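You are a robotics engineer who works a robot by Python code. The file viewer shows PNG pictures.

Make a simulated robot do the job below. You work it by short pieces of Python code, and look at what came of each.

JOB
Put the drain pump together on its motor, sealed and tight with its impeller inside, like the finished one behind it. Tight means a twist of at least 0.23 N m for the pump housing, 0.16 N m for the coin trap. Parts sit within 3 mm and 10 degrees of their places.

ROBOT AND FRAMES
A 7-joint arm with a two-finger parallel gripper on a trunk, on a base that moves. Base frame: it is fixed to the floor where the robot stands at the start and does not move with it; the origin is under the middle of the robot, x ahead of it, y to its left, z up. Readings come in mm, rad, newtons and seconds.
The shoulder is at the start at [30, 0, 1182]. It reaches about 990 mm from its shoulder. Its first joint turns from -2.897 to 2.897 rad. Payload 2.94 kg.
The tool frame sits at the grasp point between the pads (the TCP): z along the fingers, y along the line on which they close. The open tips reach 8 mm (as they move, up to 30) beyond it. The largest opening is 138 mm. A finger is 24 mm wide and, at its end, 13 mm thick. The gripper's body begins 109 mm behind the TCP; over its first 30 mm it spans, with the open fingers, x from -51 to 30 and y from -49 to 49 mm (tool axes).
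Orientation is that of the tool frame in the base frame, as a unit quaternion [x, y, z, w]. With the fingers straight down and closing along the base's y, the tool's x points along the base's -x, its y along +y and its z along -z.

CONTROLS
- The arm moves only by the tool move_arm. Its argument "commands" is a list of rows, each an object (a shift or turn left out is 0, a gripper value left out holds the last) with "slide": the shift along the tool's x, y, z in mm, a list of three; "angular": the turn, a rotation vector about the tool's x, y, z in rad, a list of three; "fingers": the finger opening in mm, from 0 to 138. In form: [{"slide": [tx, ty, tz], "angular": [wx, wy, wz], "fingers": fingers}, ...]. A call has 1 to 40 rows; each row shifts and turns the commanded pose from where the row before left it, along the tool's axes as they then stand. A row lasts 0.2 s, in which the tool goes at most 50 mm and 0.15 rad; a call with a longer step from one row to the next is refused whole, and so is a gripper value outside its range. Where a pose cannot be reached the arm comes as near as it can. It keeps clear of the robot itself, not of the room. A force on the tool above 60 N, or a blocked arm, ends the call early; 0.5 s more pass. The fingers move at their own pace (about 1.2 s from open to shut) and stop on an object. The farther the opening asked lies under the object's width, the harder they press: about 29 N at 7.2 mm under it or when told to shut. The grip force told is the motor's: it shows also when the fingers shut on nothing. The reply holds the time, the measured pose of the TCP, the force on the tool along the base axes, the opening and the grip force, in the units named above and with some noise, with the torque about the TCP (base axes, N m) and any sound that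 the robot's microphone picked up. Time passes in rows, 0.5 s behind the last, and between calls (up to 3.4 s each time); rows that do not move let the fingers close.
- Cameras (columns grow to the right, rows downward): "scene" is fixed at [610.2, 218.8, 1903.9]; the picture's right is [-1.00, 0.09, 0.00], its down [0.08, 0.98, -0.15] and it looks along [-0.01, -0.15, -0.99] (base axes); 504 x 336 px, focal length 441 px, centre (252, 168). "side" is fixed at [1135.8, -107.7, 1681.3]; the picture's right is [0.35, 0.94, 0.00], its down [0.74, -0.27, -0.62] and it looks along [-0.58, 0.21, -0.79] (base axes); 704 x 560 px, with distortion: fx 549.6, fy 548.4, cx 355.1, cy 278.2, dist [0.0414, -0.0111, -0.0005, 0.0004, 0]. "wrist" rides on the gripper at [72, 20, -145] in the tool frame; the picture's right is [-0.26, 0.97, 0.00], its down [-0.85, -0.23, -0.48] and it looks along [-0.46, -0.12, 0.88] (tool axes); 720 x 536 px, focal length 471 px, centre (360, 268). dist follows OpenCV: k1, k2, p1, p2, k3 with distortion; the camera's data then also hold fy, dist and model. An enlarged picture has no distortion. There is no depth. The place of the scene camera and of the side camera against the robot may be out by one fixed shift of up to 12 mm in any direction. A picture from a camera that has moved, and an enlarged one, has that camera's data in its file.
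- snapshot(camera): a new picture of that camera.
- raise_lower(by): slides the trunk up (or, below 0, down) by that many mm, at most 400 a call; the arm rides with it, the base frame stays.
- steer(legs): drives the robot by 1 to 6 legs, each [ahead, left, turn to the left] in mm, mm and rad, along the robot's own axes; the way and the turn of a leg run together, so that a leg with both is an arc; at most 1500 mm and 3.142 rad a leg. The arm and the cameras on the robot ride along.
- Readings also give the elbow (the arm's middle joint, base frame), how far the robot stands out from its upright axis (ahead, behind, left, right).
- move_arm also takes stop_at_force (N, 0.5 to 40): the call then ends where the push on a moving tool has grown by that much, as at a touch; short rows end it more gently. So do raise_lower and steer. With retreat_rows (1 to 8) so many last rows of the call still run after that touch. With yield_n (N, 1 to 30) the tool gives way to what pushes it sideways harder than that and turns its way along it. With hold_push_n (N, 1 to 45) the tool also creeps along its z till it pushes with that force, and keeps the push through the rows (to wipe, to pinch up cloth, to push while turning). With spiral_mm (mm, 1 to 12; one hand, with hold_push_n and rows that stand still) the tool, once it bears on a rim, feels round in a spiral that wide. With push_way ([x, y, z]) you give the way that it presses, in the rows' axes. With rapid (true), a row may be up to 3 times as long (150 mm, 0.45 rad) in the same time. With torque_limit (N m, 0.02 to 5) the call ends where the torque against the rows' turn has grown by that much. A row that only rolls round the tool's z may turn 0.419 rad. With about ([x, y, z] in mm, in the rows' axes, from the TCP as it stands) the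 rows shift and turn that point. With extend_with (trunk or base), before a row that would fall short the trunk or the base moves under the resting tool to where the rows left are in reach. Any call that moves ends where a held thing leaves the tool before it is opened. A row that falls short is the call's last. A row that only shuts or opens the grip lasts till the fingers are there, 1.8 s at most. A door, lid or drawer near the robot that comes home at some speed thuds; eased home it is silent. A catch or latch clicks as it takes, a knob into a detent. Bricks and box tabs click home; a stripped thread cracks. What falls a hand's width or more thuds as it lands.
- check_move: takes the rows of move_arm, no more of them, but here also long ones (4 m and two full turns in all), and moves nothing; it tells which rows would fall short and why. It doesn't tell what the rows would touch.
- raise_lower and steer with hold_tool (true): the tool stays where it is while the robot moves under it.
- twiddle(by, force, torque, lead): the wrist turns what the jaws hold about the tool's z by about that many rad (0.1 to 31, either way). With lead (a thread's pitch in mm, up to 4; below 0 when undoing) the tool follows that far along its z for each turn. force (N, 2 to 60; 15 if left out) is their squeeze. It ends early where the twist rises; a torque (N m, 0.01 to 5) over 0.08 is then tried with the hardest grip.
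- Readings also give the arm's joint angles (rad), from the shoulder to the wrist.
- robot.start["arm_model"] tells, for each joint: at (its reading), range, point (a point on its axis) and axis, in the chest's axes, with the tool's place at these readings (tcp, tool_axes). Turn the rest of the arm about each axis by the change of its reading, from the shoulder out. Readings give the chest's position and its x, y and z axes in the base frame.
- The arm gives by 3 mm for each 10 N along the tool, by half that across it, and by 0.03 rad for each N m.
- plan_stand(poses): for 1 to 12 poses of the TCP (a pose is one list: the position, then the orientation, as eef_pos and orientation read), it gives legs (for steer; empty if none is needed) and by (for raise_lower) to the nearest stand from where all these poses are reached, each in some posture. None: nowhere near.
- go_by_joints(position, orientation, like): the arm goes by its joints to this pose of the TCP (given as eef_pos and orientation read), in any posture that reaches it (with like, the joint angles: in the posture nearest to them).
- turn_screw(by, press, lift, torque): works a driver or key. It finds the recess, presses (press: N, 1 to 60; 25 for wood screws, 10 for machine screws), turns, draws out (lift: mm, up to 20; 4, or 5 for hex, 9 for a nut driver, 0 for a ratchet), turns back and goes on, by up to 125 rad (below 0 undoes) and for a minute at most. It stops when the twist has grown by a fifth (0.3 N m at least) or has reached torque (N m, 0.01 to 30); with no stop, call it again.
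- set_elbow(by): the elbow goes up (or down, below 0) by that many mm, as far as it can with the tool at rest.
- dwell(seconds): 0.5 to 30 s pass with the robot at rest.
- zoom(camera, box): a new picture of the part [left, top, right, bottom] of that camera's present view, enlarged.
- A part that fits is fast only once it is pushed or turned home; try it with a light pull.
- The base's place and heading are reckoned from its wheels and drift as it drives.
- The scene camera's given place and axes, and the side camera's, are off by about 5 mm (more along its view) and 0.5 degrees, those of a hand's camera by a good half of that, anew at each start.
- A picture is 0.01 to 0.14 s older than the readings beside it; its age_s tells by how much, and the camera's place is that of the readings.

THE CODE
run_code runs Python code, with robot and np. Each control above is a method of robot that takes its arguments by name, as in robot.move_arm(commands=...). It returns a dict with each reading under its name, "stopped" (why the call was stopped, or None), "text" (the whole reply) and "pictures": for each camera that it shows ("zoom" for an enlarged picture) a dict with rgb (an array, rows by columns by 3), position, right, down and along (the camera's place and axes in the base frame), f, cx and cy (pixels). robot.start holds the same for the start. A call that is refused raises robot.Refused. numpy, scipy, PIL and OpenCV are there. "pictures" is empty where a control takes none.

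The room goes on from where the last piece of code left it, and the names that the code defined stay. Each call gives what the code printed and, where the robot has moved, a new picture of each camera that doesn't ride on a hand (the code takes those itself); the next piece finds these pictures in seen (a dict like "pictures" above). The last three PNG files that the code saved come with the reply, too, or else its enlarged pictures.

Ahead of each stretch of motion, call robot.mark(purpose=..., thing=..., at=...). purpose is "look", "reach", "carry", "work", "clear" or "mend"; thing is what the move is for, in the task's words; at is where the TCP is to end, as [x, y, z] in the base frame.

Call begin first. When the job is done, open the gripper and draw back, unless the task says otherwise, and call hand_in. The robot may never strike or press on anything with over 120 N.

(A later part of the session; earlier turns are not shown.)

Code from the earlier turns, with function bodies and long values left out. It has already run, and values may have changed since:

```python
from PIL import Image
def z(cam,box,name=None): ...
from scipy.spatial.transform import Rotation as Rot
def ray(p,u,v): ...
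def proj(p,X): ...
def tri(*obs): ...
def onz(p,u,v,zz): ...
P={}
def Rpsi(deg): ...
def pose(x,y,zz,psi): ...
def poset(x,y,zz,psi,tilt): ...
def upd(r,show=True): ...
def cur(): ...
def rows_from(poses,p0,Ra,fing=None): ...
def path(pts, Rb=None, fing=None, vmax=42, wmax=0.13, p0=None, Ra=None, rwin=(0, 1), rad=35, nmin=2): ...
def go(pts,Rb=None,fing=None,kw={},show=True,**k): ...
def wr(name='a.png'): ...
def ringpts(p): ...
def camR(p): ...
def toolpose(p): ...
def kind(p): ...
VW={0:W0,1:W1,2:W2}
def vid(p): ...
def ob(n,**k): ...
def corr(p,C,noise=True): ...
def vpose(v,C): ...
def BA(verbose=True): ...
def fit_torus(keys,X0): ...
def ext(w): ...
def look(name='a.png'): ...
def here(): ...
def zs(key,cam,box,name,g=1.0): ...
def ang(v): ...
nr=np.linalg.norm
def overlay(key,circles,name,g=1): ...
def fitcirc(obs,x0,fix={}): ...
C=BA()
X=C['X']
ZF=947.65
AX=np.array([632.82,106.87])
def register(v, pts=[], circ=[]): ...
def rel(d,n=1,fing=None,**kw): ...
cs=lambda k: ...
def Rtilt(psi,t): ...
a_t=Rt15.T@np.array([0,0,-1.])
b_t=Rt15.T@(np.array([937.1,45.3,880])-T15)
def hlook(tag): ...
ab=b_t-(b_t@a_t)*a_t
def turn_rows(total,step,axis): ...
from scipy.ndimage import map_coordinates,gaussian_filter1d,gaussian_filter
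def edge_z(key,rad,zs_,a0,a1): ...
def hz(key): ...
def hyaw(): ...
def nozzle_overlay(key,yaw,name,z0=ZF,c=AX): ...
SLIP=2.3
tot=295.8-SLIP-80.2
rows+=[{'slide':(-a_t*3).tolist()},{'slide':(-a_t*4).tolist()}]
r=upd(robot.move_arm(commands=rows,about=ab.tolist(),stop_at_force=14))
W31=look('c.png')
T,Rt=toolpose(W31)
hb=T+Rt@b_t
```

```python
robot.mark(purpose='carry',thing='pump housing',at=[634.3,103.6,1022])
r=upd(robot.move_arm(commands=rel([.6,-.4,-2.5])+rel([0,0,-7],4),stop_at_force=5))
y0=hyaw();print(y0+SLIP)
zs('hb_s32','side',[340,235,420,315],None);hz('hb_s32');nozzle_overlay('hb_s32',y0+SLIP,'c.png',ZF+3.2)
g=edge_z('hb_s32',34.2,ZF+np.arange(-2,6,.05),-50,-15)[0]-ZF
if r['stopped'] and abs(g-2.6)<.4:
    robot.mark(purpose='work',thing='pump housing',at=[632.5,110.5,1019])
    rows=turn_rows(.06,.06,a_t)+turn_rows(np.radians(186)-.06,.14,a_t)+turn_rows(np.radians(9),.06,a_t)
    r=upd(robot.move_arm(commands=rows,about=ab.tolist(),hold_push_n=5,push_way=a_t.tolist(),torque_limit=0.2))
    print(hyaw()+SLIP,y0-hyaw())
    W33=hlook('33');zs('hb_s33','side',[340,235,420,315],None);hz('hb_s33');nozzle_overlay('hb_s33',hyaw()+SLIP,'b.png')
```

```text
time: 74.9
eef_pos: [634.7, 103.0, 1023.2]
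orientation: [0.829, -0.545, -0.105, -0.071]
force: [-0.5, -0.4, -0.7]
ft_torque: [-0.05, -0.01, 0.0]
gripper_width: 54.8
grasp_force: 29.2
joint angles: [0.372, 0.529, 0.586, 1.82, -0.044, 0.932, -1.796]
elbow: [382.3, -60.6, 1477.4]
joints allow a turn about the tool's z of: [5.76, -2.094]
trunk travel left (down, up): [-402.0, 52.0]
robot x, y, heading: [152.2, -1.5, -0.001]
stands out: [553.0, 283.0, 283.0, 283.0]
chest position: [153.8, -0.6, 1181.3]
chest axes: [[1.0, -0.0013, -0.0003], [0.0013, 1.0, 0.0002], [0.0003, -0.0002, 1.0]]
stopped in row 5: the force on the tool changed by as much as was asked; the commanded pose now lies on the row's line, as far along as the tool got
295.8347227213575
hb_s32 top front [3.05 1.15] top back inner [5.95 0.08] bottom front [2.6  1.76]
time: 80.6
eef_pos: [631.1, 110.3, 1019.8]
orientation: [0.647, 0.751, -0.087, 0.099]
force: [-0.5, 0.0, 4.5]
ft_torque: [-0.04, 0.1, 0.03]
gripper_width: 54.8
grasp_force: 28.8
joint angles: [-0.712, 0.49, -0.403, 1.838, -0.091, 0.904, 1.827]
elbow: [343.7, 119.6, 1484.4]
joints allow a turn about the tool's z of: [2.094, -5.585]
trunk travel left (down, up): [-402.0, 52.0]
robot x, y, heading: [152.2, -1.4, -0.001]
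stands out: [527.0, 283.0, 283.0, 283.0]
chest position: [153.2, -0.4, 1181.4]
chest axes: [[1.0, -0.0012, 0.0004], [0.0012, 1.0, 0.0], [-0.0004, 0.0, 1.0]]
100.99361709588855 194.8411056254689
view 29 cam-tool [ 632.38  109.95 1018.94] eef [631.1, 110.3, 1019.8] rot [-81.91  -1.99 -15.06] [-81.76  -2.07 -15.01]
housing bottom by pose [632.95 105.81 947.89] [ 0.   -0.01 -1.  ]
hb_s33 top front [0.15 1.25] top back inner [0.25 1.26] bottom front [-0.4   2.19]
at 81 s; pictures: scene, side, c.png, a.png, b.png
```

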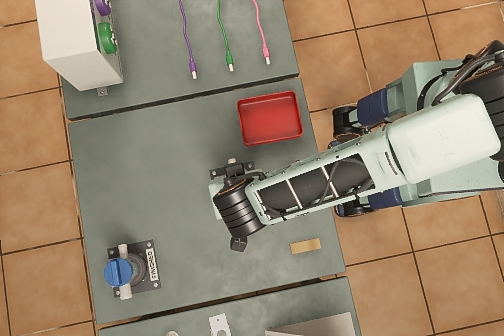

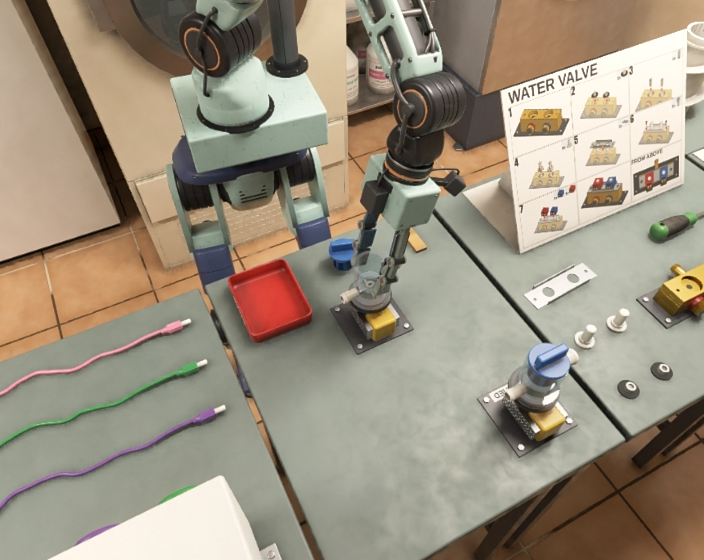

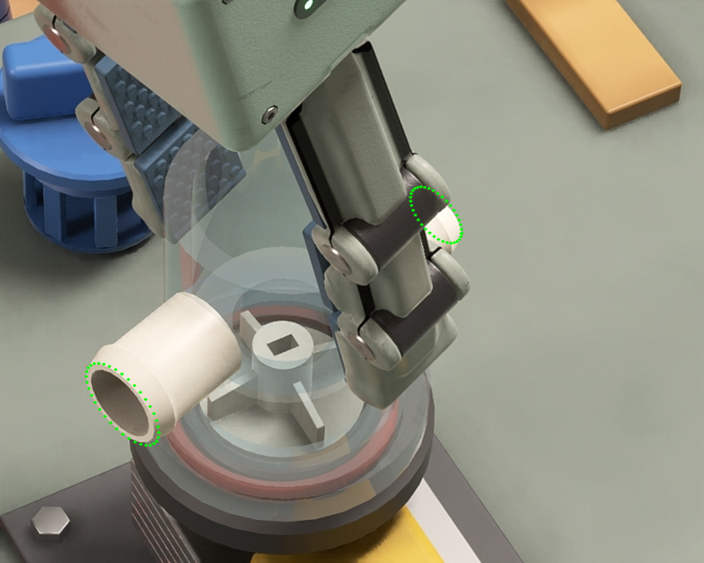

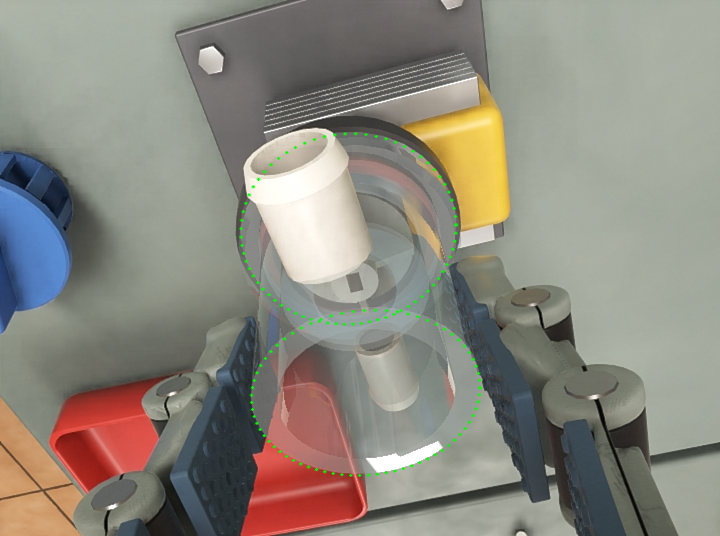

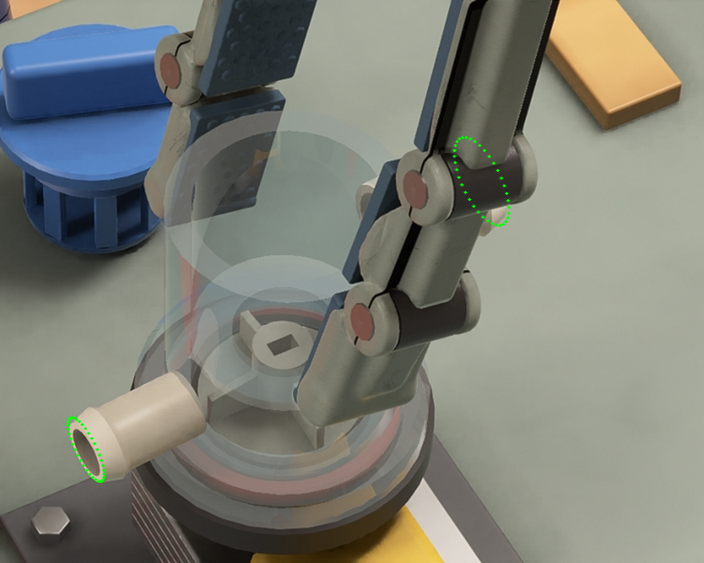

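```python
def edge_f(key,rad,z0,a0,a1,g0):
    q=cs(key);im=gaussian_filter(P[key]['rgb'].astype(float).mean(2),.7);a=np.radians(np.linspace(a0,a1,90));zz=g0+np.arange(-1.6,1.61,.04);pr=[]
    for h_ in zz:
        uv=proj(q,np.c_[AX[0]+rad*np.cos(a),AX[1]+rad*np.sin(a),0*a+z0+h_]);pr.append(map_coordinates(im,[uv[:,1]-.5,uv[:,0]-.5],order=3))
    G=gaussian_filter1d(np.gradient(np.array(pr),axis=0),5,axis=0);sg=np.sign(np.median(G[len(zz)//2]));e=zz[(G*sg).argmax(0)];m=np.median(e);ok=abs(e-m)<.25
    return e[ok].mean(),ok.mean()
data=[('hb_s18',186.8,3),('hb_s19',141.8,2.35),('hb_s20',99.8,1.65),('hb_s23',281.6,3),('hb_s24',132,.6),('hb_s25',95.8,0),('hb_s26',87.9,-.15),('hb_s27',85.3,-.2),('hb_s29',83.9,-.2),('hb_s30',83.6,-.2),('hb_s32',295.8,3),('hb_s33',101,.1)]
for k,y,g in data:
    out=[edge_f(k,27.3,ZF+75,-62,-28,g),edge_f(k,21.3,ZF+75,125,170,g+.1),edge_f(k,34.2,ZF,-50,-16,g-.4),edge_f(k,36,ZF-8,-50,-16,0)]
    print(k,y,P[k]['position'],['%.3f(%.1f)'%o for o in out])
```

```text
hb_s18 186.8 [1135.7 -107.7 1681.3] ['2.880(0.9)', '3.161(1.0)', '2.549(1.0)', '-0.243(0.5)']
hb_s19 141.8 [1135.7 -107.7 1681.3] ['2.185(0.9)', '2.389(1.0)', '1.473(0.1)', '-0.298(0.5)']
hb_s20 99.8 [1135.7 -107.7 1681.3] ['1.488(0.9)', '1.744(1.0)', '1.127(1.0)', '-0.247(0.5)']
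hb_s23 281.6 [1135.7 -107.7 1681.3] ['2.954(0.9)', '2.969(0.1)', '2.580(1.0)', '-0.245(0.5)']
hb_s24 132 [1135.7 -107.7 1681.3] ['0.454(1.0)', '0.704(1.0)', '0.098(0.8)', '-0.240(0.5)']
hb_s25 95.8 [1135.7 -107.7 1681.3] ['-0.153(1.0)', '0.106(1.0)', '-0.532(1.0)', '-0.254(0.5)']
hb_s26 87.9 [1135.7 -107.7 1681.3] ['-0.256(0.9)', '-0.056(1.0)', '-0.522(1.0)', '-0.251(0.5)']
hb_s27 85.3 [1135.7 -107.7 1681.3] ['-0.362(0.9)', '-0.104(1.0)', '-0.528(1.0)', '-0.251(0.5)']
hb_s29 83.9 [1135.7 -107.7 1681.3] ['-0.388(1.0)', '-0.119(1.0)', '-0.512(1.0)', '-0.251(0.5)']
hb_s30 83.6 [1135.7 -107.7 1681.3] ['-0.436(1.0)', '-0.156(1.0)', '-0.538(1.0)', '-0.246(0.5)']
hb_s32 295.8 [1135.7 -107.7 1681.3] ['2.973(0.9)', '3.117(0.1)', '2.588(1.0)', '-0.250(0.5)']
hb_s33 101 [1135.7 -107.7 1681.3] ['-0.042(0.9)', '0.194(1.0)', '-0.419(1.0)', '-0.251(0.5)']
at 81 s; pictures: none, as the robot has not moved
```

```python
robot.mark(purpose='mend',thing='pump housing',at=[634.3,103.6,1041])
tot=295.5-(hyaw()+SLIP)
rows=turn_rows(-.07,.07,a_t)+turn_rows(-np.radians(tot)+.07,.145,a_t)
for i,row in enumerate(rows): row['slide']=(-a_t*((3.25+.5)*nr(row['angular'])/np.radians(tot)+(.9 if i<2 else 0))).tolist()
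rows+=[{'slide':(-a_t*d_).tolist()} for d_ in (3,5,5,4)]
r=upd(robot.move_arm(commands=rows,about=ab.tolist(),stop_at_force=14))
print(hyaw()+SLIP)
W34=look(None);v34=max(VW);T,Rt=toolpose(W34);hb=T+Rt@b_t;print(hb,np.round(Rt@a_t,4).tolist())
zs('m_w34','wrist',[220,0,480,194],None);zs('hb_s34','side',[335,225,425,315],None)
overlay('m_w34',[(hb,34.2),([*AX,ZF],36)]+[(X['bolt%d'%i],4) for i in (1,2,3,4)],'a.png');overlay('hb_s34',[(hb,34.2),(hb-75*(Rt@a_t),27.3)],'b.png')
zs('hb_sc34','scene',[207,163,273,213],None);overlay('hb_sc34',[(hb,34.2),(hb-75*(Rt@a_t),27.3)],'c.png')
```

```text
time: 86.7
eef_pos: [632.8, 102.3, 1039.8]
orientation: [0.827, -0.548, -0.105, -0.07]
force: [-0.4, -0.1, -0.4]
ft_torque: [0.0, 0.01, 0.0]
gripper_width: 54.8
grasp_force: 28.9
joint angles: [0.365, 0.492, 0.574, 1.808, -0.017, 0.969, -1.799]
elbow: [372.9, -50.0, 1485.3]
joints allow a turn about the tool's z of: [5.76, -2.094]
trunk travel left (down, up): [-402.0, 52.0]
robot x, y, heading: [152.2, -1.4, -0.001]
stands out: [552.0, 283.0, 283.0, 283.0]
chest position: [153.7, -0.4, 1181.3]
chest axes: [[1.0, -0.0012, -0.0002], [0.0012, 1.0, -0.0001], [0.0002, 0.0001, 1.0]]
295.4371298451046
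view 30 cam-tool [ 633.88  103.68 1041.68] eef [632.8, 102.3, 1039.8] rot [112.18   5.5   13.48] [112.29   5.56  13.41]
[632.5  106.74 970.59] [0.0009, -0.0054, -1.0]
at 87 s; pictures: scene, side, a.png, b.png, c.png
```

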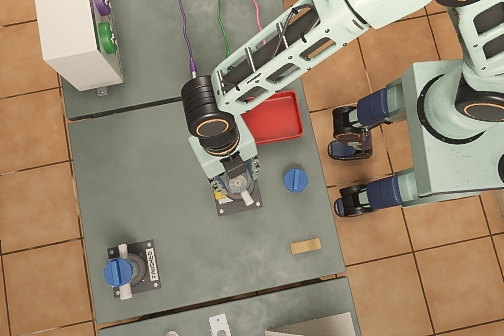

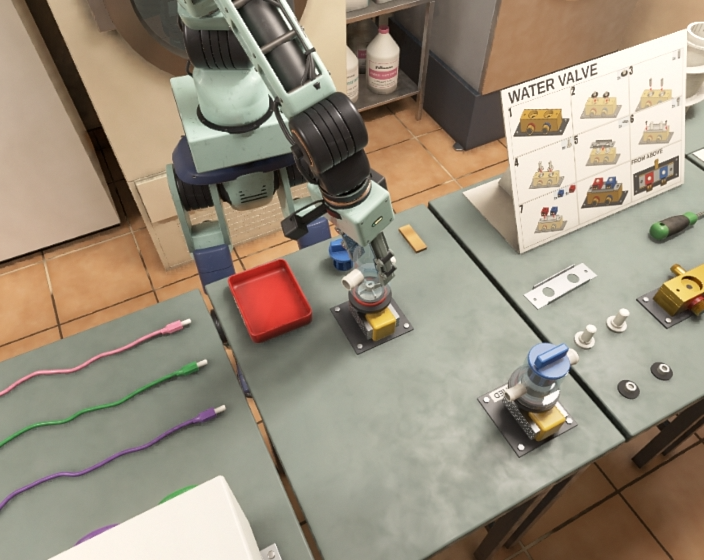

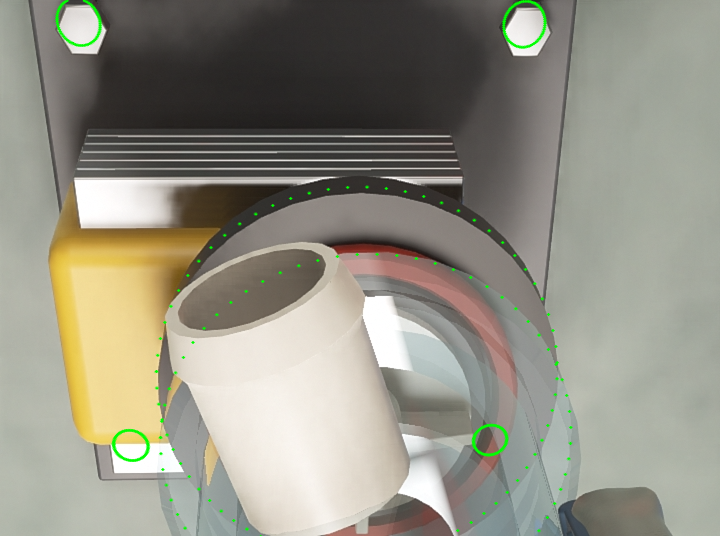

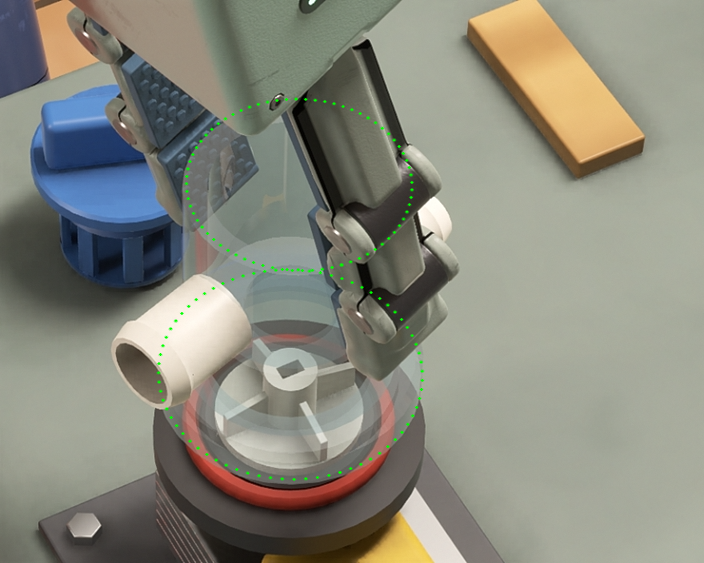

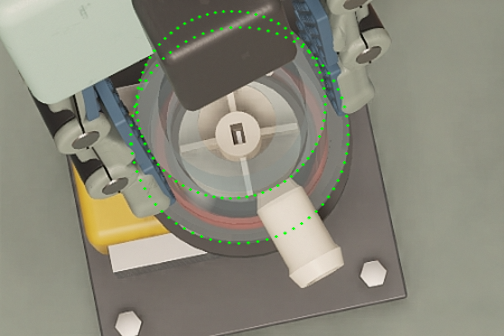

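```python
robot.mark(purpose='carry',thing='pump housing',at=[634.3,103.6,1022])
r=upd(robot.move_arm(commands=rel([.3,.6,-9],2)+rel([0,0,-6],2)+rel([0,0,-8],4),stop_at_force=5))
y0=hyaw();print(y0+SLIP)
zs('hb_s35','side',[340,235,420,315],None);g=edge_f('hb_s35',34.2,ZF,-50,-16,2.6);print(g)
if r['stopped'] and abs(g[0]-2.6)<.3:
    robot.mark(purpose='work',thing='pump housing',at=[632.5,110.5,1019])
    rows=turn_rows(.06,.06,a_t)+turn_rows(np.radians(35)-.06,.14,a_t)
    r=upd(robot.move_arm(commands=rows,about=ab.tolist(),hold_push_n=5,push_way=a_t.tolist(),torque_limit=0.2))
    y=hyaw()+SLIP
    zs('hb_s36','side',[340,235,420,315],'a.png');hz('hb_s36');print(y,edge_f('hb_s36',34.2,ZF,-50,-16,2.2),'old phase gives',-0.419+(y-101)/60,'new',-0.419+(y-101-13.8)/60)
```

```text
time: 88.9
eef_pos: [634.8, 102.3, 1022.1]
orientation: [0.827, -0.548, -0.105, -0.07]
force: [-0.1, 0.0, 1.0]
ft_torque: [-0.02, 0.02, -0.02]
gripper_width: 54.8
grasp_force: 28.4
joint angles: [0.354, 0.522, 0.564, 1.822, -0.031, 0.927, -1.798]
elbow: [379.3, -52.9, 1478.5]
joints allow a turn about the tool's z of: [5.76, -2.094]
trunk travel left (down, up): [-402.0, 52.0]
robot x, y, heading: [152.2, -1.4, -0.001]
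stands out: [552.0, 283.0, 283.0, 283.0]
chest position: [153.5, -0.4, 1181.3]
chest axes: [[1.0, -0.0012, 0.0], [0.0012, 1.0, 0.0], [0.0, 0.0, 1.0]]
stopped in row 8: the force on the tool changed by as much as was asked; the commanded pose now lies on the row's line, as far along as the tool got
295.4371298451046
(np.float64(2.575555555555557), np.float64(1.0))
time: 90.3
eef_pos: [631.6, 102.6, 1023.1]
orientation: [-0.623, 0.772, 0.08, 0.101]
force: [-0.6, 0.0, 5.3]
ft_torque: [-0.01, 0.11, 0.04]
gripper_width: 54.8
grasp_force: 28.7
joint angles: [0.298, 0.401, 0.456, 1.979, 0.105, 0.716, -1.316]
elbow: [349.5, -33.8, 1501.8]
joints allow a turn about the tool's z of: [5.061, -2.618]
trunk travel left (down, up): [-402.0, 52.0]
robot x, y, heading: [152.2, -1.4, -0.001]
stands out: [526.0, 283.0, 283.0, 283.0]
chest position: [152.5, -0.1, 1181.1]
chest axes: [[1.0, -0.0012, 0.0006], [0.0012, 1.0, 0.0], [-0.0006, 0.0, 1.0]]
hb_s36 top front [ 5.95 -0.06] top back inner [2.6  1.07] bottom front [2.   1.64]
260.2923888505284 (np.float64(1.9995555555555573), np.float64(1.0)) old phase gives 2.235873147508807 new 2.0058731475088067
at 90 s; pictures: scene, side, a.png
```

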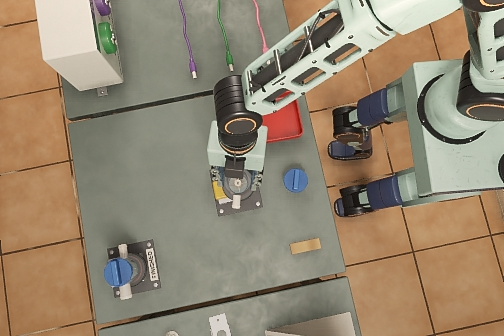

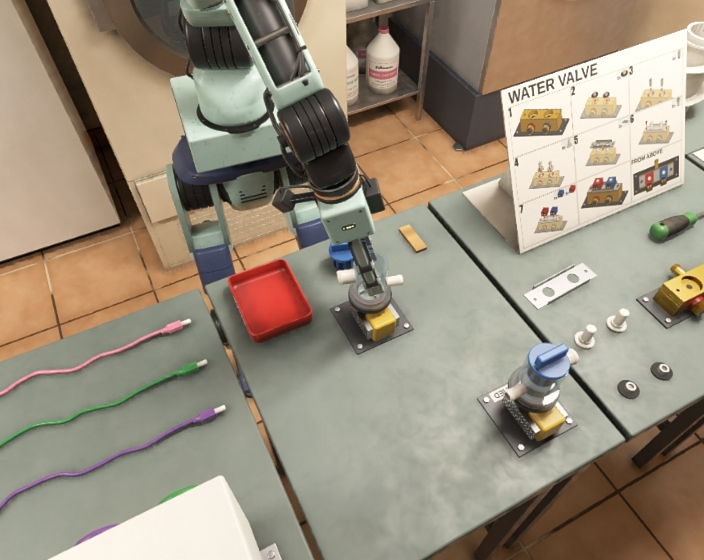

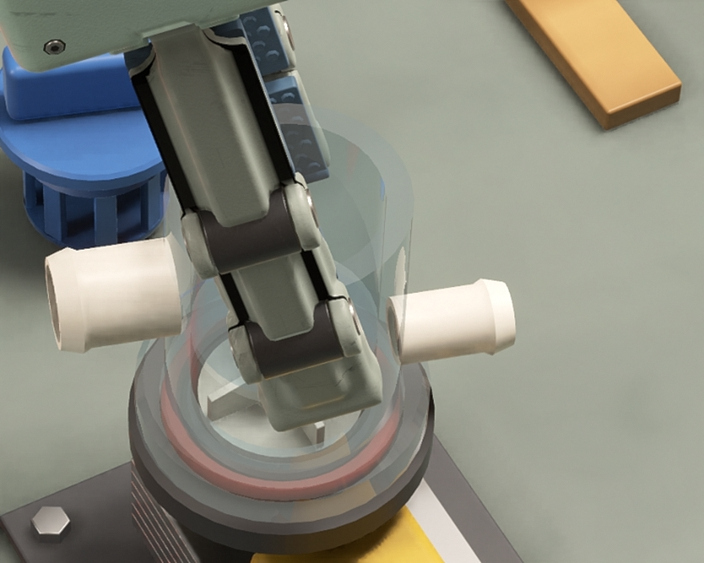

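```python
rows=turn_rows(np.radians(152),.14,a_t)+turn_rows(np.radians(8),.07,a_t)
r=upd(robot.move_arm(commands=rows,about=ab.tolist(),hold_push_n=4,push_way=a_t.tolist(),torque_limit=0.2),False)
y=hyaw()+SLIP;print(y,r['stopped'],r['force'],r['ft_torque'])
if not r['stopped']:
    r=upd(robot.move_arm(commands=turn_rows(np.radians(y-97.4+.7),.025,a_t),about=ab.tolist()))
    print(hyaw()+SLIP)
zs('hb_s37','side',[340,235,420,315],None);nozzle_overlay('hb_s37',97.4,'a.png');print(edge_f('hb_s37',27.3,ZF+75,-62,-28,-.3),edge_f('hb_s37',21.3,ZF+75,125,170,-.1))
```

```text
100.50387809245657 None [1.1, 0.8, 2.5] [0.01, 0.04, 0.03]
time: 95.6
eef_pos: [632.3, 110.5, 1019.4]
orientation: [0.673, 0.728, -0.089, 0.095]
force: [3.1, 1.0, 0.6]
ft_torque: [0.0, 0.05, 0.09]
gripper_width: 54.8
grasp_force: 28.4
joint angles: [-0.719, 0.503, -0.422, 1.824, -0.065, 0.923, 1.869]
elbow: [345.8, 120.5, 1481.4]
joints allow a turn about the tool's z of: [2.094, -5.76]
trunk travel left (down, up): [-402.0, 52.0]
robot x, y, heading: [152.2, -1.4, -0.001]
stands out: [527.0, 283.0, 283.0, 283.0]
chest position: [152.7, -0.6, 1181.0]
chest axes: [[1.0, -0.0012, -0.0003], [0.0012, 1.0, -0.0001], [0.0003, 0.0001, 1.0]]
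96.98682212685351
(np.float64(-0.3655813953488358), np.float64(0.9555555555555556)) (np.float64(-0.12133333333333204), np.float64(1.0))
at 96 s; pictures: scene, side, a.png
```

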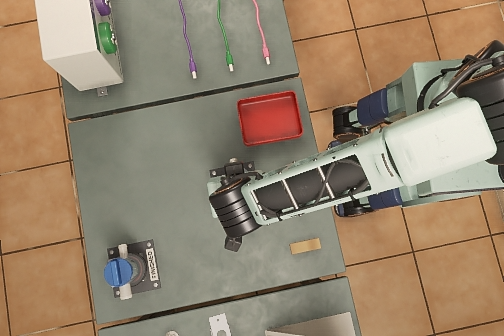

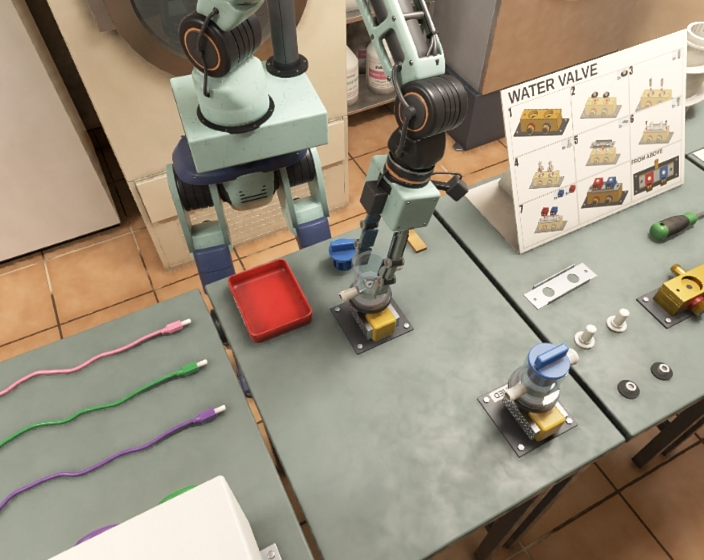

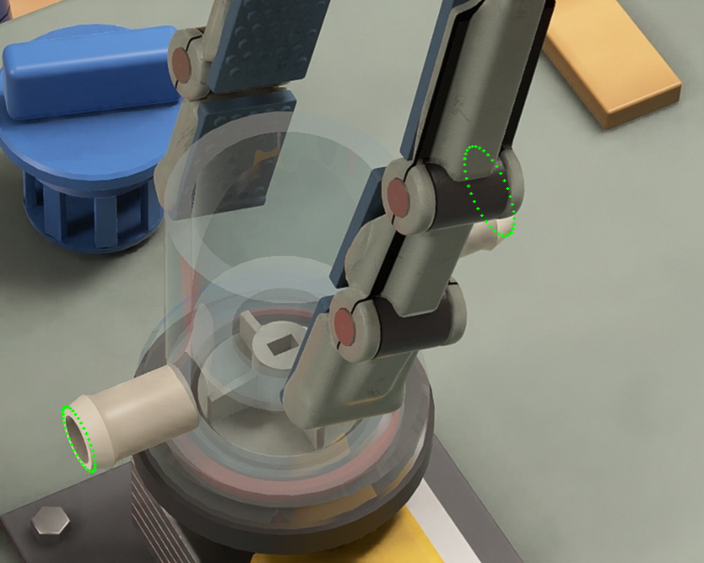

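```python
r=upd(robot.move_arm(commands=turn_rows(.014,.007,a_t),about=ab.tolist()));print(hyaw()+SLIP)
```

```text
time: 96.1
eef_pos: [632.3, 110.5, 1019.4]
orientation: [0.676, 0.726, -0.089, 0.095]
force: [0.6, 0.9, 0.8]
ft_torque: [0.02, -0.01, 0.3]
gripper_width: 54.8
grasp_force: 28.9
joint angles: [-0.719, 0.504, -0.422, 1.82, -0.063, 0.927, 1.874]
elbow: [345.2, 122.9, 1482.7]
joints allow a turn about the tool's z of: [2.094, -5.76]
trunk travel left (down, up): [-402.0, 52.0]
robot x, y, heading: [152.2, -1.4, -0.001]
stands out: [527.0, 283.0, 283.0, 283.0]
chest position: [152.5, -0.6, 1181.0]
chest axes: [[1.0, -0.0012, -0.0001], [0.0012, 1.0, 0.0], [0.0001, 0.0, 1.0]]
96.58244297317741
at 96 s; pictures: scene, side
```

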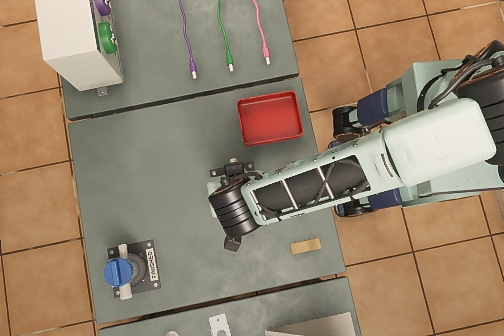

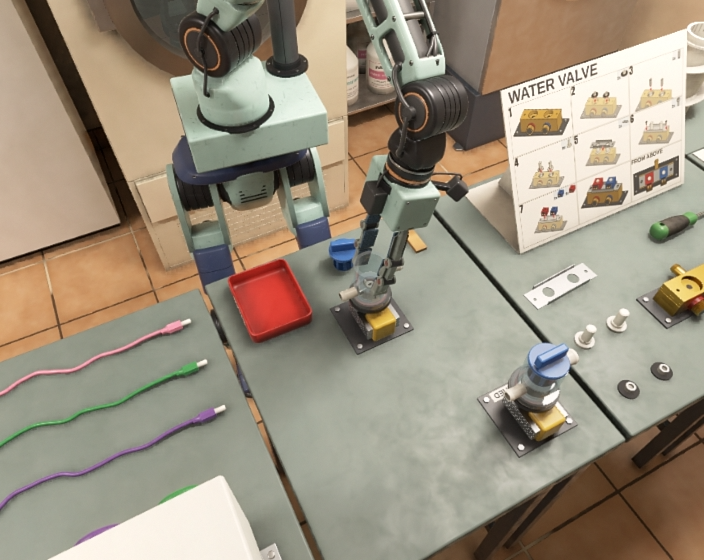

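```python
r=upd(robot.move_arm(commands=turn_rows(.008,.008,a_t)+[{}],about=ab.tolist()));print(hyaw()+SLIP)
zs('hb_s38','side',[340,235,420,315],None);nozzle_overlay('hb_s38',96.6,'a.png');print(edge_f('hb_s38',27.3,ZF+75,-62,-28,-.3),edge_f('hb_s38',21.3,ZF+75,125,170,-.1))
Image.fromarray(P['t_w22']['rgb']).save('b.png')
```

```text
time: 96.6
eef_pos: [632.3, 110.6, 1019.4]
orientation: [0.678, 0.724, -0.089, 0.094]
force: [-0.3, 0.5, 3.0]
ft_torque: [0.0, 0.0, 0.62]
gripper_width: 54.8
grasp_force: 29.2
joint angles: [-0.719, 0.506, -0.424, 1.819, -0.061, 0.929, 1.88]
elbow: [345.2, 122.0, 1481.4]
joints allow a turn about the tool's z of: [2.094, -5.76]
trunk travel left (down, up): [-402.0, 52.0]
robot x, y, heading: [152.2, -1.4, -0.001]
stands out: [527.0, 283.0, 283.0, 283.0]
chest position: [152.2, -0.7, 1181.1]
chest axes: [[1.0, -0.0012, 0.0002], [0.0012, 1.0, 0.0001], [-0.0002, -0.0001, 1.0]]
96.25109675497102
(np.float64(-0.38376470588235156), np.float64(0.9444444444444444)) (np.float64(-0.13199999999999873), np.float64(1.0))
at 97 s; pictures: scene, side, a.png, b.png
```

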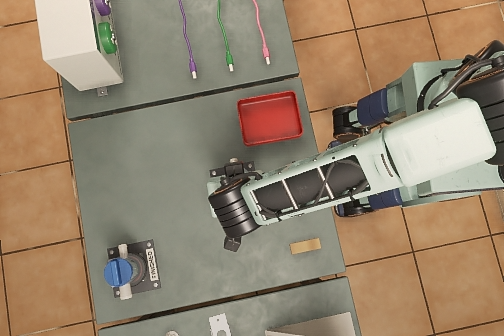

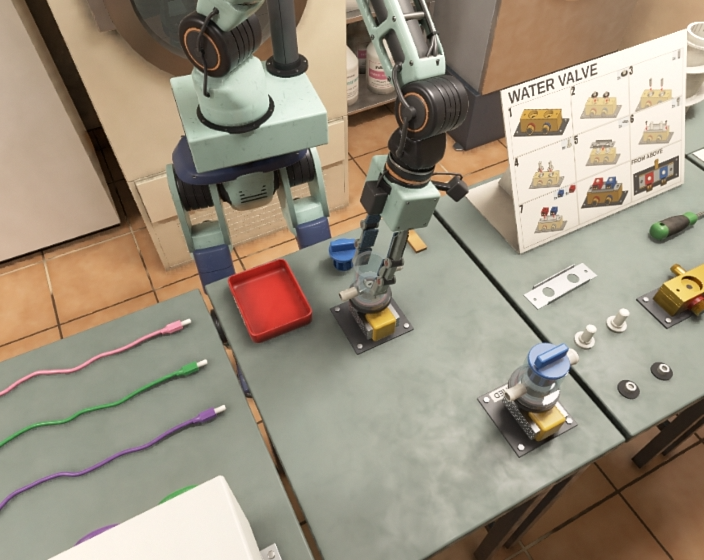

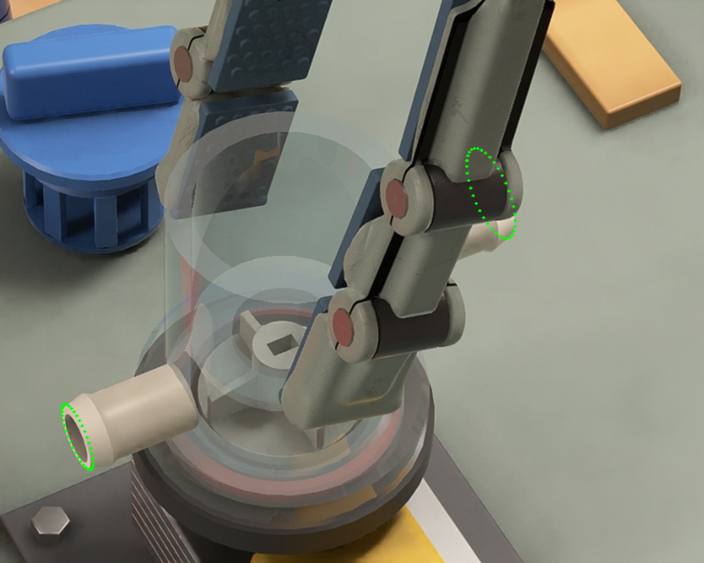

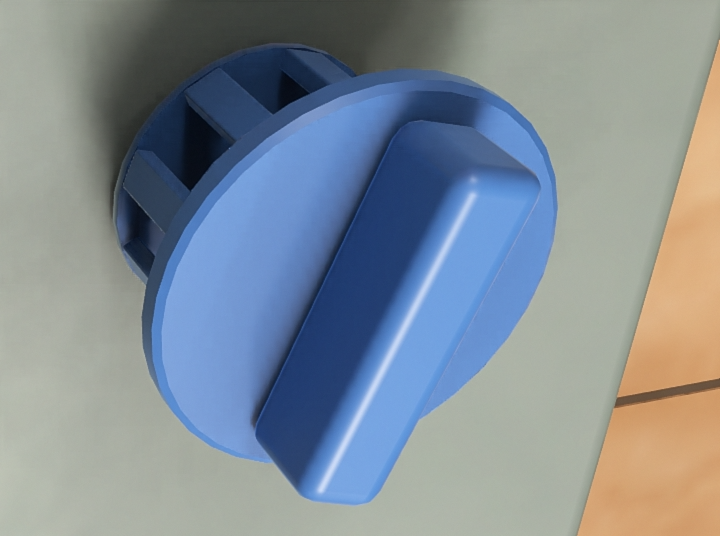

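```python
robot.mark(purpose='clear',thing='pump housing',at=[632.3,110.6,1064])
r=upd(robot.move_arm(commands=[{'fingers':70}]+[{'slide':(-a_t*d_).tolist()} for d_ in (10,18,17)]),False)
robot.mark(purpose='reach',thing='coin trap',at=[505.4,105.5,988])
rows=path([[505.4,105.5,1070],[505.4,105.5,988]],Rpsi(78.85),30,rad=35,wmax=.147,**here());print(len(rows),robot.check_move(commands=rows)['text'],np.sum([r_['angular'] for r_ in rows],0))
r=upd(robot.move_arm(commands=rows))
W39=look('c.png');v39=max(VW)
zs('t_w39','wrist',[240,90,480,270],None);overlay('t_w39',[([505.4,105.5,922.2],25.8)],'a.png')
zs('hb_s39','side',[340,235,420,315],None);nozzle_overlay('hb_s39',96.6,'b.png');print(edge_f('hb_s39',27.3,ZF+75,-62,-28,-.3),edge_f('hb_s39',21.3,ZF+75,125,170,-.1))
```

```text
22 every row is in reach [-0.37  0.05 -2.87]
time: 103.2
eef_pos: [505.5, 107.1, 988.0]
orientation: [-0.634, 0.773, -0.001, -0.005]
force: [-1.0, 0.4, 0.0]
ft_torque: [0.03, 0.0, 0.01]
gripper_width: 30.4
grasp_force: 0.0
joint angles: [-0.428, 0.216, -0.11, 2.309, 0.03, 0.623, -1.077]
elbow: [285.9, 40.1, 1526.4]
joints allow a turn about the tool's z of: [5.061, -2.094]
trunk travel left (down, up): [-402.0, 52.0]
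robot x, y, heading: [152.2, -1.4, -0.001]
stands out: [405.0, 283.0, 283.0, 283.0]
chest position: [152.5, -0.6, 1181.0]
chest axes: [[1.0, -0.0012, -0.0001], [0.0012, 1.0, 0.0], [0.0001, 0.0, 1.0]]
view 31 cam-tool [506.44 106.29 988.68] eef [505.5, 107.1, 988.0] rot [78.52  0.21 -0.34] [78.72  0.37 -0.45]
(np.float64(-0.37727272727272604), np.float64(0.9777777777777777)) (np.float64(-0.1355555555555543), np.float64(1.0))
at 103 s; pictures: scene, side, c.png, a.png, b.png
```

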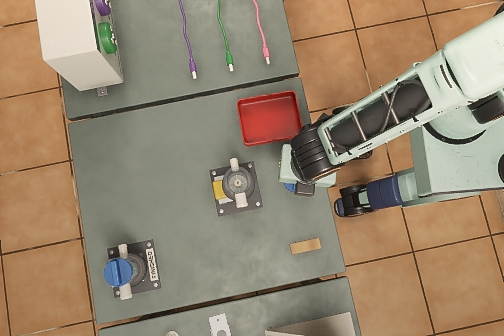

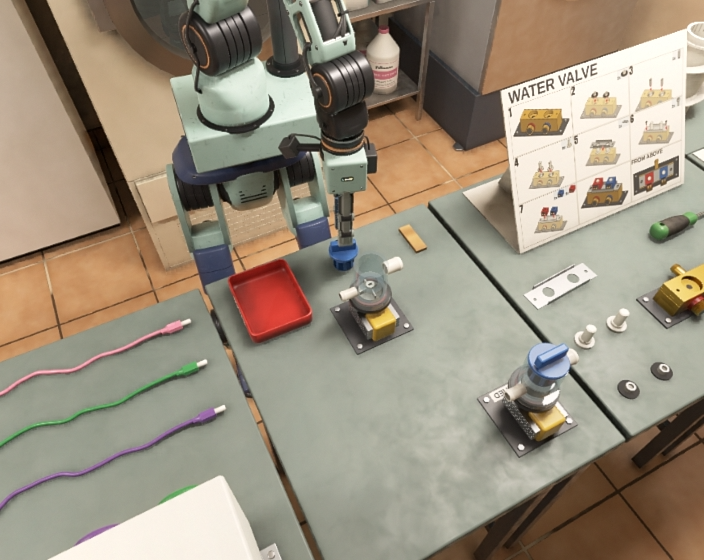

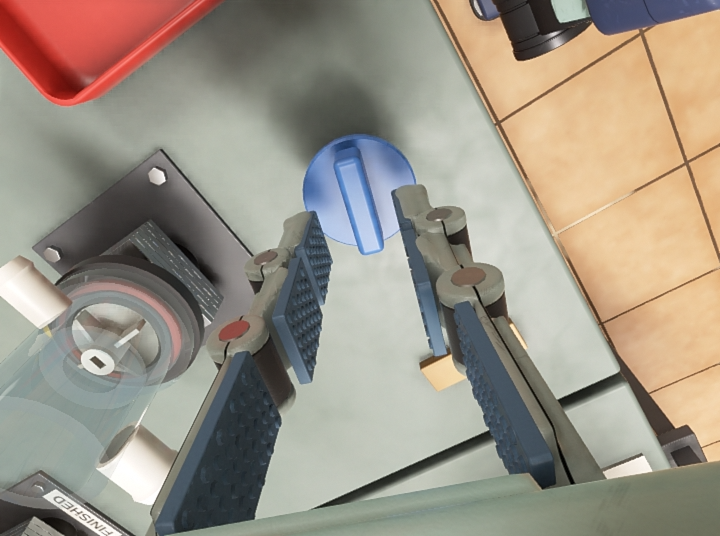

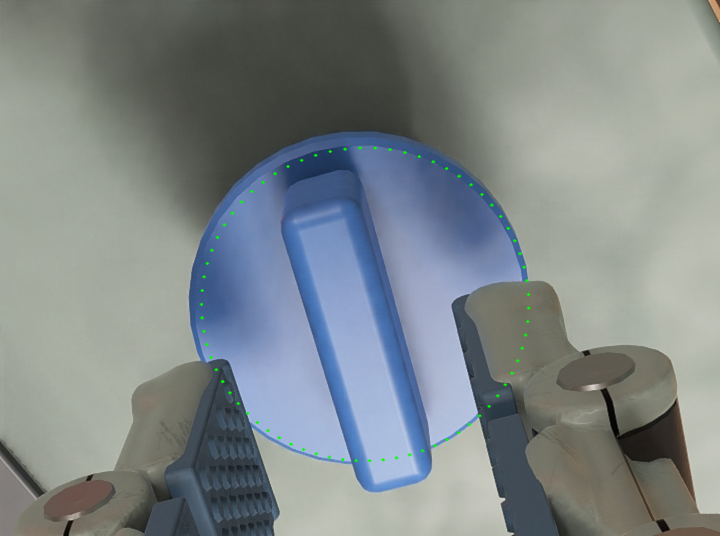

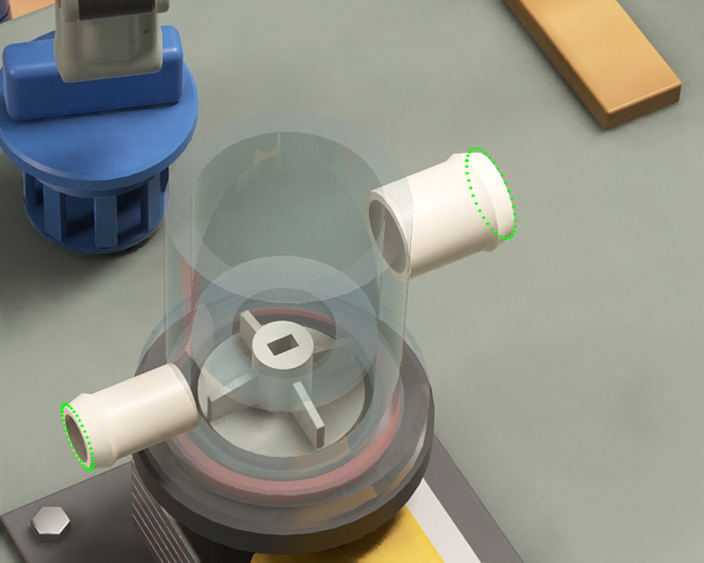

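```python
P['W39']=W39;TC=np.array([505.4,105.5,922.2])
register(v39,[('W39',X['bolt1'],157,176.5),('W39',X['bolt2'],52,255.5)],[('t_w39',TC,25.8,[(196,300),(360,146),(520,260),(330,455),(455,430)])])
T,Rt=vpose(v39,C);q=cs('t_w39')
print('bar',ang(onz(q,392,476,942)-onz(q,323,226,942)))
tgt=np.array([505.4,105.5,954.3])
robot.mark(purpose='reach',thing='coin trap',at=tgt.tolist())
r=go([tgt+[0,0,18],tgt],Rpsi(78.85),22,p0=T,Ra=Rot.from_matrix(Rt),vmax=15,show=False);print(r['force'])
r=upd(robot.move_arm(commands=[{'fingers':0}]))
W40=look(None);v40=max(VW)
zs('t_w40','wrist',[240,120,480,300],None);overlay('t_w40',[(TC,25.8)],'a.png')
zs('t_s40','side',[315,230,370,275],None);overlay('t_s40',[(TC,25.8),([*TC[:2],880],19.7)],'b.png')
```

```text
reg 31 [-0.26  0.62 -0.05] [ 0.01  0.1  -0.11] rms 0.67 TCP [506.18 106.91 988.63]
bar 77.6495240285613
[0.3, 0.2, 0.3]
time: 105.2
eef_pos: [504.0, 105.1, 954.2]
orientation: [-0.637, 0.771, -0.002, 0.002]
force: [0.4, 1.6, 0.6]
mean force: [-0.04, 0.15, 0.09]
ft_torque: [0.0, -0.02, -0.01]
gripper_width: 11.7
grasp_force: 28.9
joint angles: [-0.407, 0.297, -0.093, 2.344, 0.054, 0.499, -1.11]
elbow: [307.8, 50.9, 1514.5]
joints allow a turn about the tool's z of: [5.061, -2.967]
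trunk travel left (down, up): [-402.0, 52.0]
robot x, y, heading: [152.2, -1.4, -0.001]
stands out: [402.0, 283.0, 283.0, 283.0]
chest position: [152.4, -0.6, 1181.0]
chest axes: [[1.0, -0.0012, 0.0], [0.0012, 1.0, 0.0], [0.0, 0.0, 1.0]]
view 32 cam-tool [504.   105.79 953.8 ] eef [504.0, 105.1, 954.2] rot [79.01 -0.32  0.1 ] [79.13 -0.32 -0.03]
at 105 s; pictures: scene, side, a.png, b.png
```

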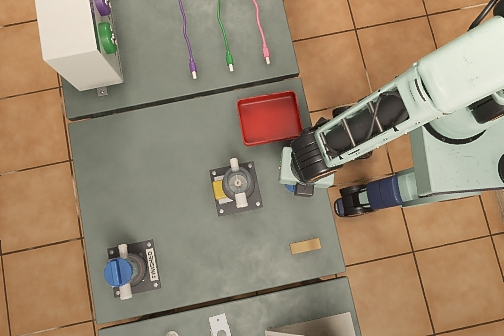

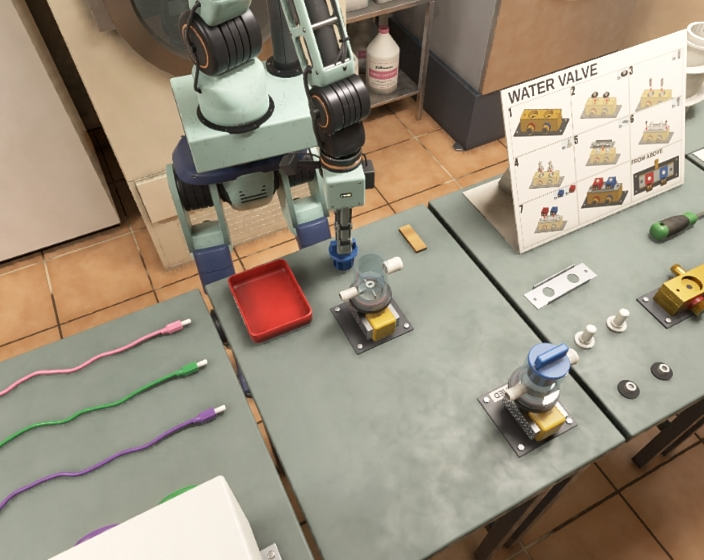

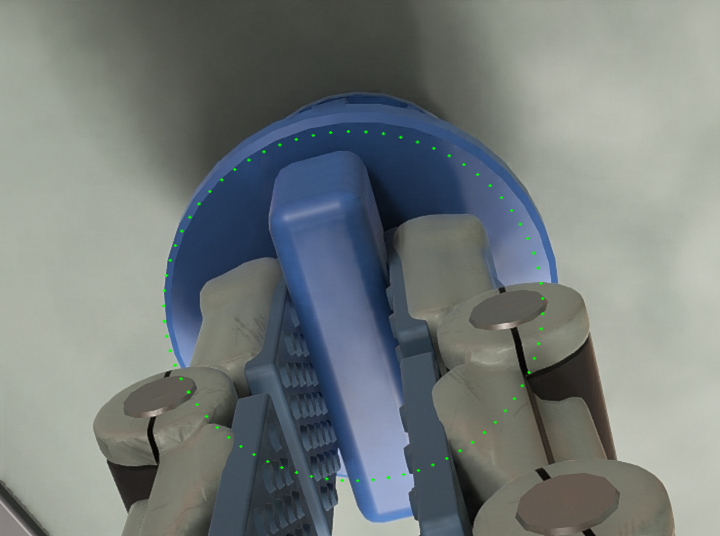

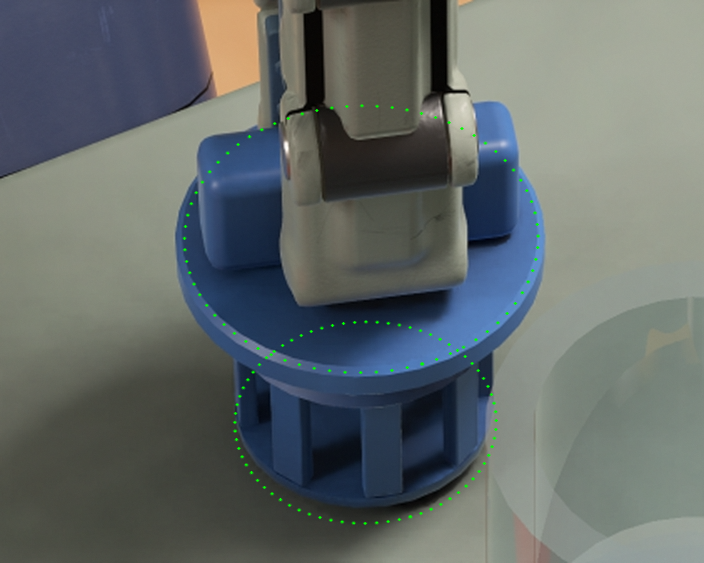

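```python
CAPW=[(360,122),(172,300),(550,280),(240,166),(490,168),(375,472)]
c_=fitcirc({'t_w40':CAPW[:5],'t_s40':[(361,365),(184,238),(537,236)]},[504,105.5,922,25.8]);print(c_)
T,Rt=toolpose(W40);cap_t=Rt.T@(c_[0][:3]-T);print(cap_t)
Rc_=Rot.from_euler('z',114.8-79.05,degrees=True)*Rot.from_matrix(Rt)
Rc_=Rpsi(114.8)
Tc=np.r_[AX,1027.4]-Rc_.apply(cap_t);print(Tc)
robot.mark(purpose='carry',thing='coin trap',at=Tc.tolist())
r=go([[504,105.6,1115],[Tc[0],Tc[1],1115],[Tc[0],Tc[1],1103]],Rc_,None,rad=45,vmax=34,rwin=(.15,.9),p0=T,Ra=Rot.from_matrix(Rt))
W41=look('c.png');v41=max(VW);P['W41']=W41;T,Rt=toolpose(W41);cp=T+Rt@cap_t;print(cp)
zs('t_w41','wrist',[220,20,500,300],None);overlay('t_w41',[(cp,25.8),([*AX,ZF+74.7],27.3),([*AX,ZF],36)]+[(X['bolt%d'%i],4) for i in (1,2)],'a.png')
zs('t_s41','side',[335,205,425,285],None);overlay('t_s41',[(cp,25.8),(cp-[0,0,40],19.7),([*AX,ZF+74.7],27.3)],'b.png')
```

```text
(array([503.93, 105.54, 922.07,  25.92]), 0.3)
[ 0.35  0.19 31.73]
[ 632.85  107.26 1059.13]
time: 107.9
eef_pos: [632.4, 107.4, 1102.7]
orientation: [0.843, -0.538, -0.001, 0.002]
force: [-0.2, -0.7, -0.7]
ft_torque: [0.0, 0.0, 0.02]
gripper_width: 11.7
grasp_force: 29.1
joint angles: [-0.354, 0.307, -0.143, 1.773, 0.047, 1.068, -1.812]
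elbow: [316.2, 43.4, 1515.4]
joints allow a turn about the tool's z of: [5.585, -1.222]
trunk travel left (down, up): [-402.0, 52.0]
robot x, y, heading: [152.2, -1.4, -0.001]
stands out: [536.0, 283.0, 283.0, 283.0]
chest position: [152.5, -0.7, 1180.8]
chest axes: [[1.0, -0.0012, -0.0001], [0.0012, 1.0, 0.0001], [0.0001, -0.0001, 1.0]]
view 33 cam-tool [ 632.98  107.62 1102.3 ] eef [632.4, 107.4, 1102.7] rot [114.88   0.29   0.03] [114.91   0.22  -0.13]
[ 632.79  107.24 1070.57]
at 108 s; pictures: scene, side, c.png, a.png, b.png
```

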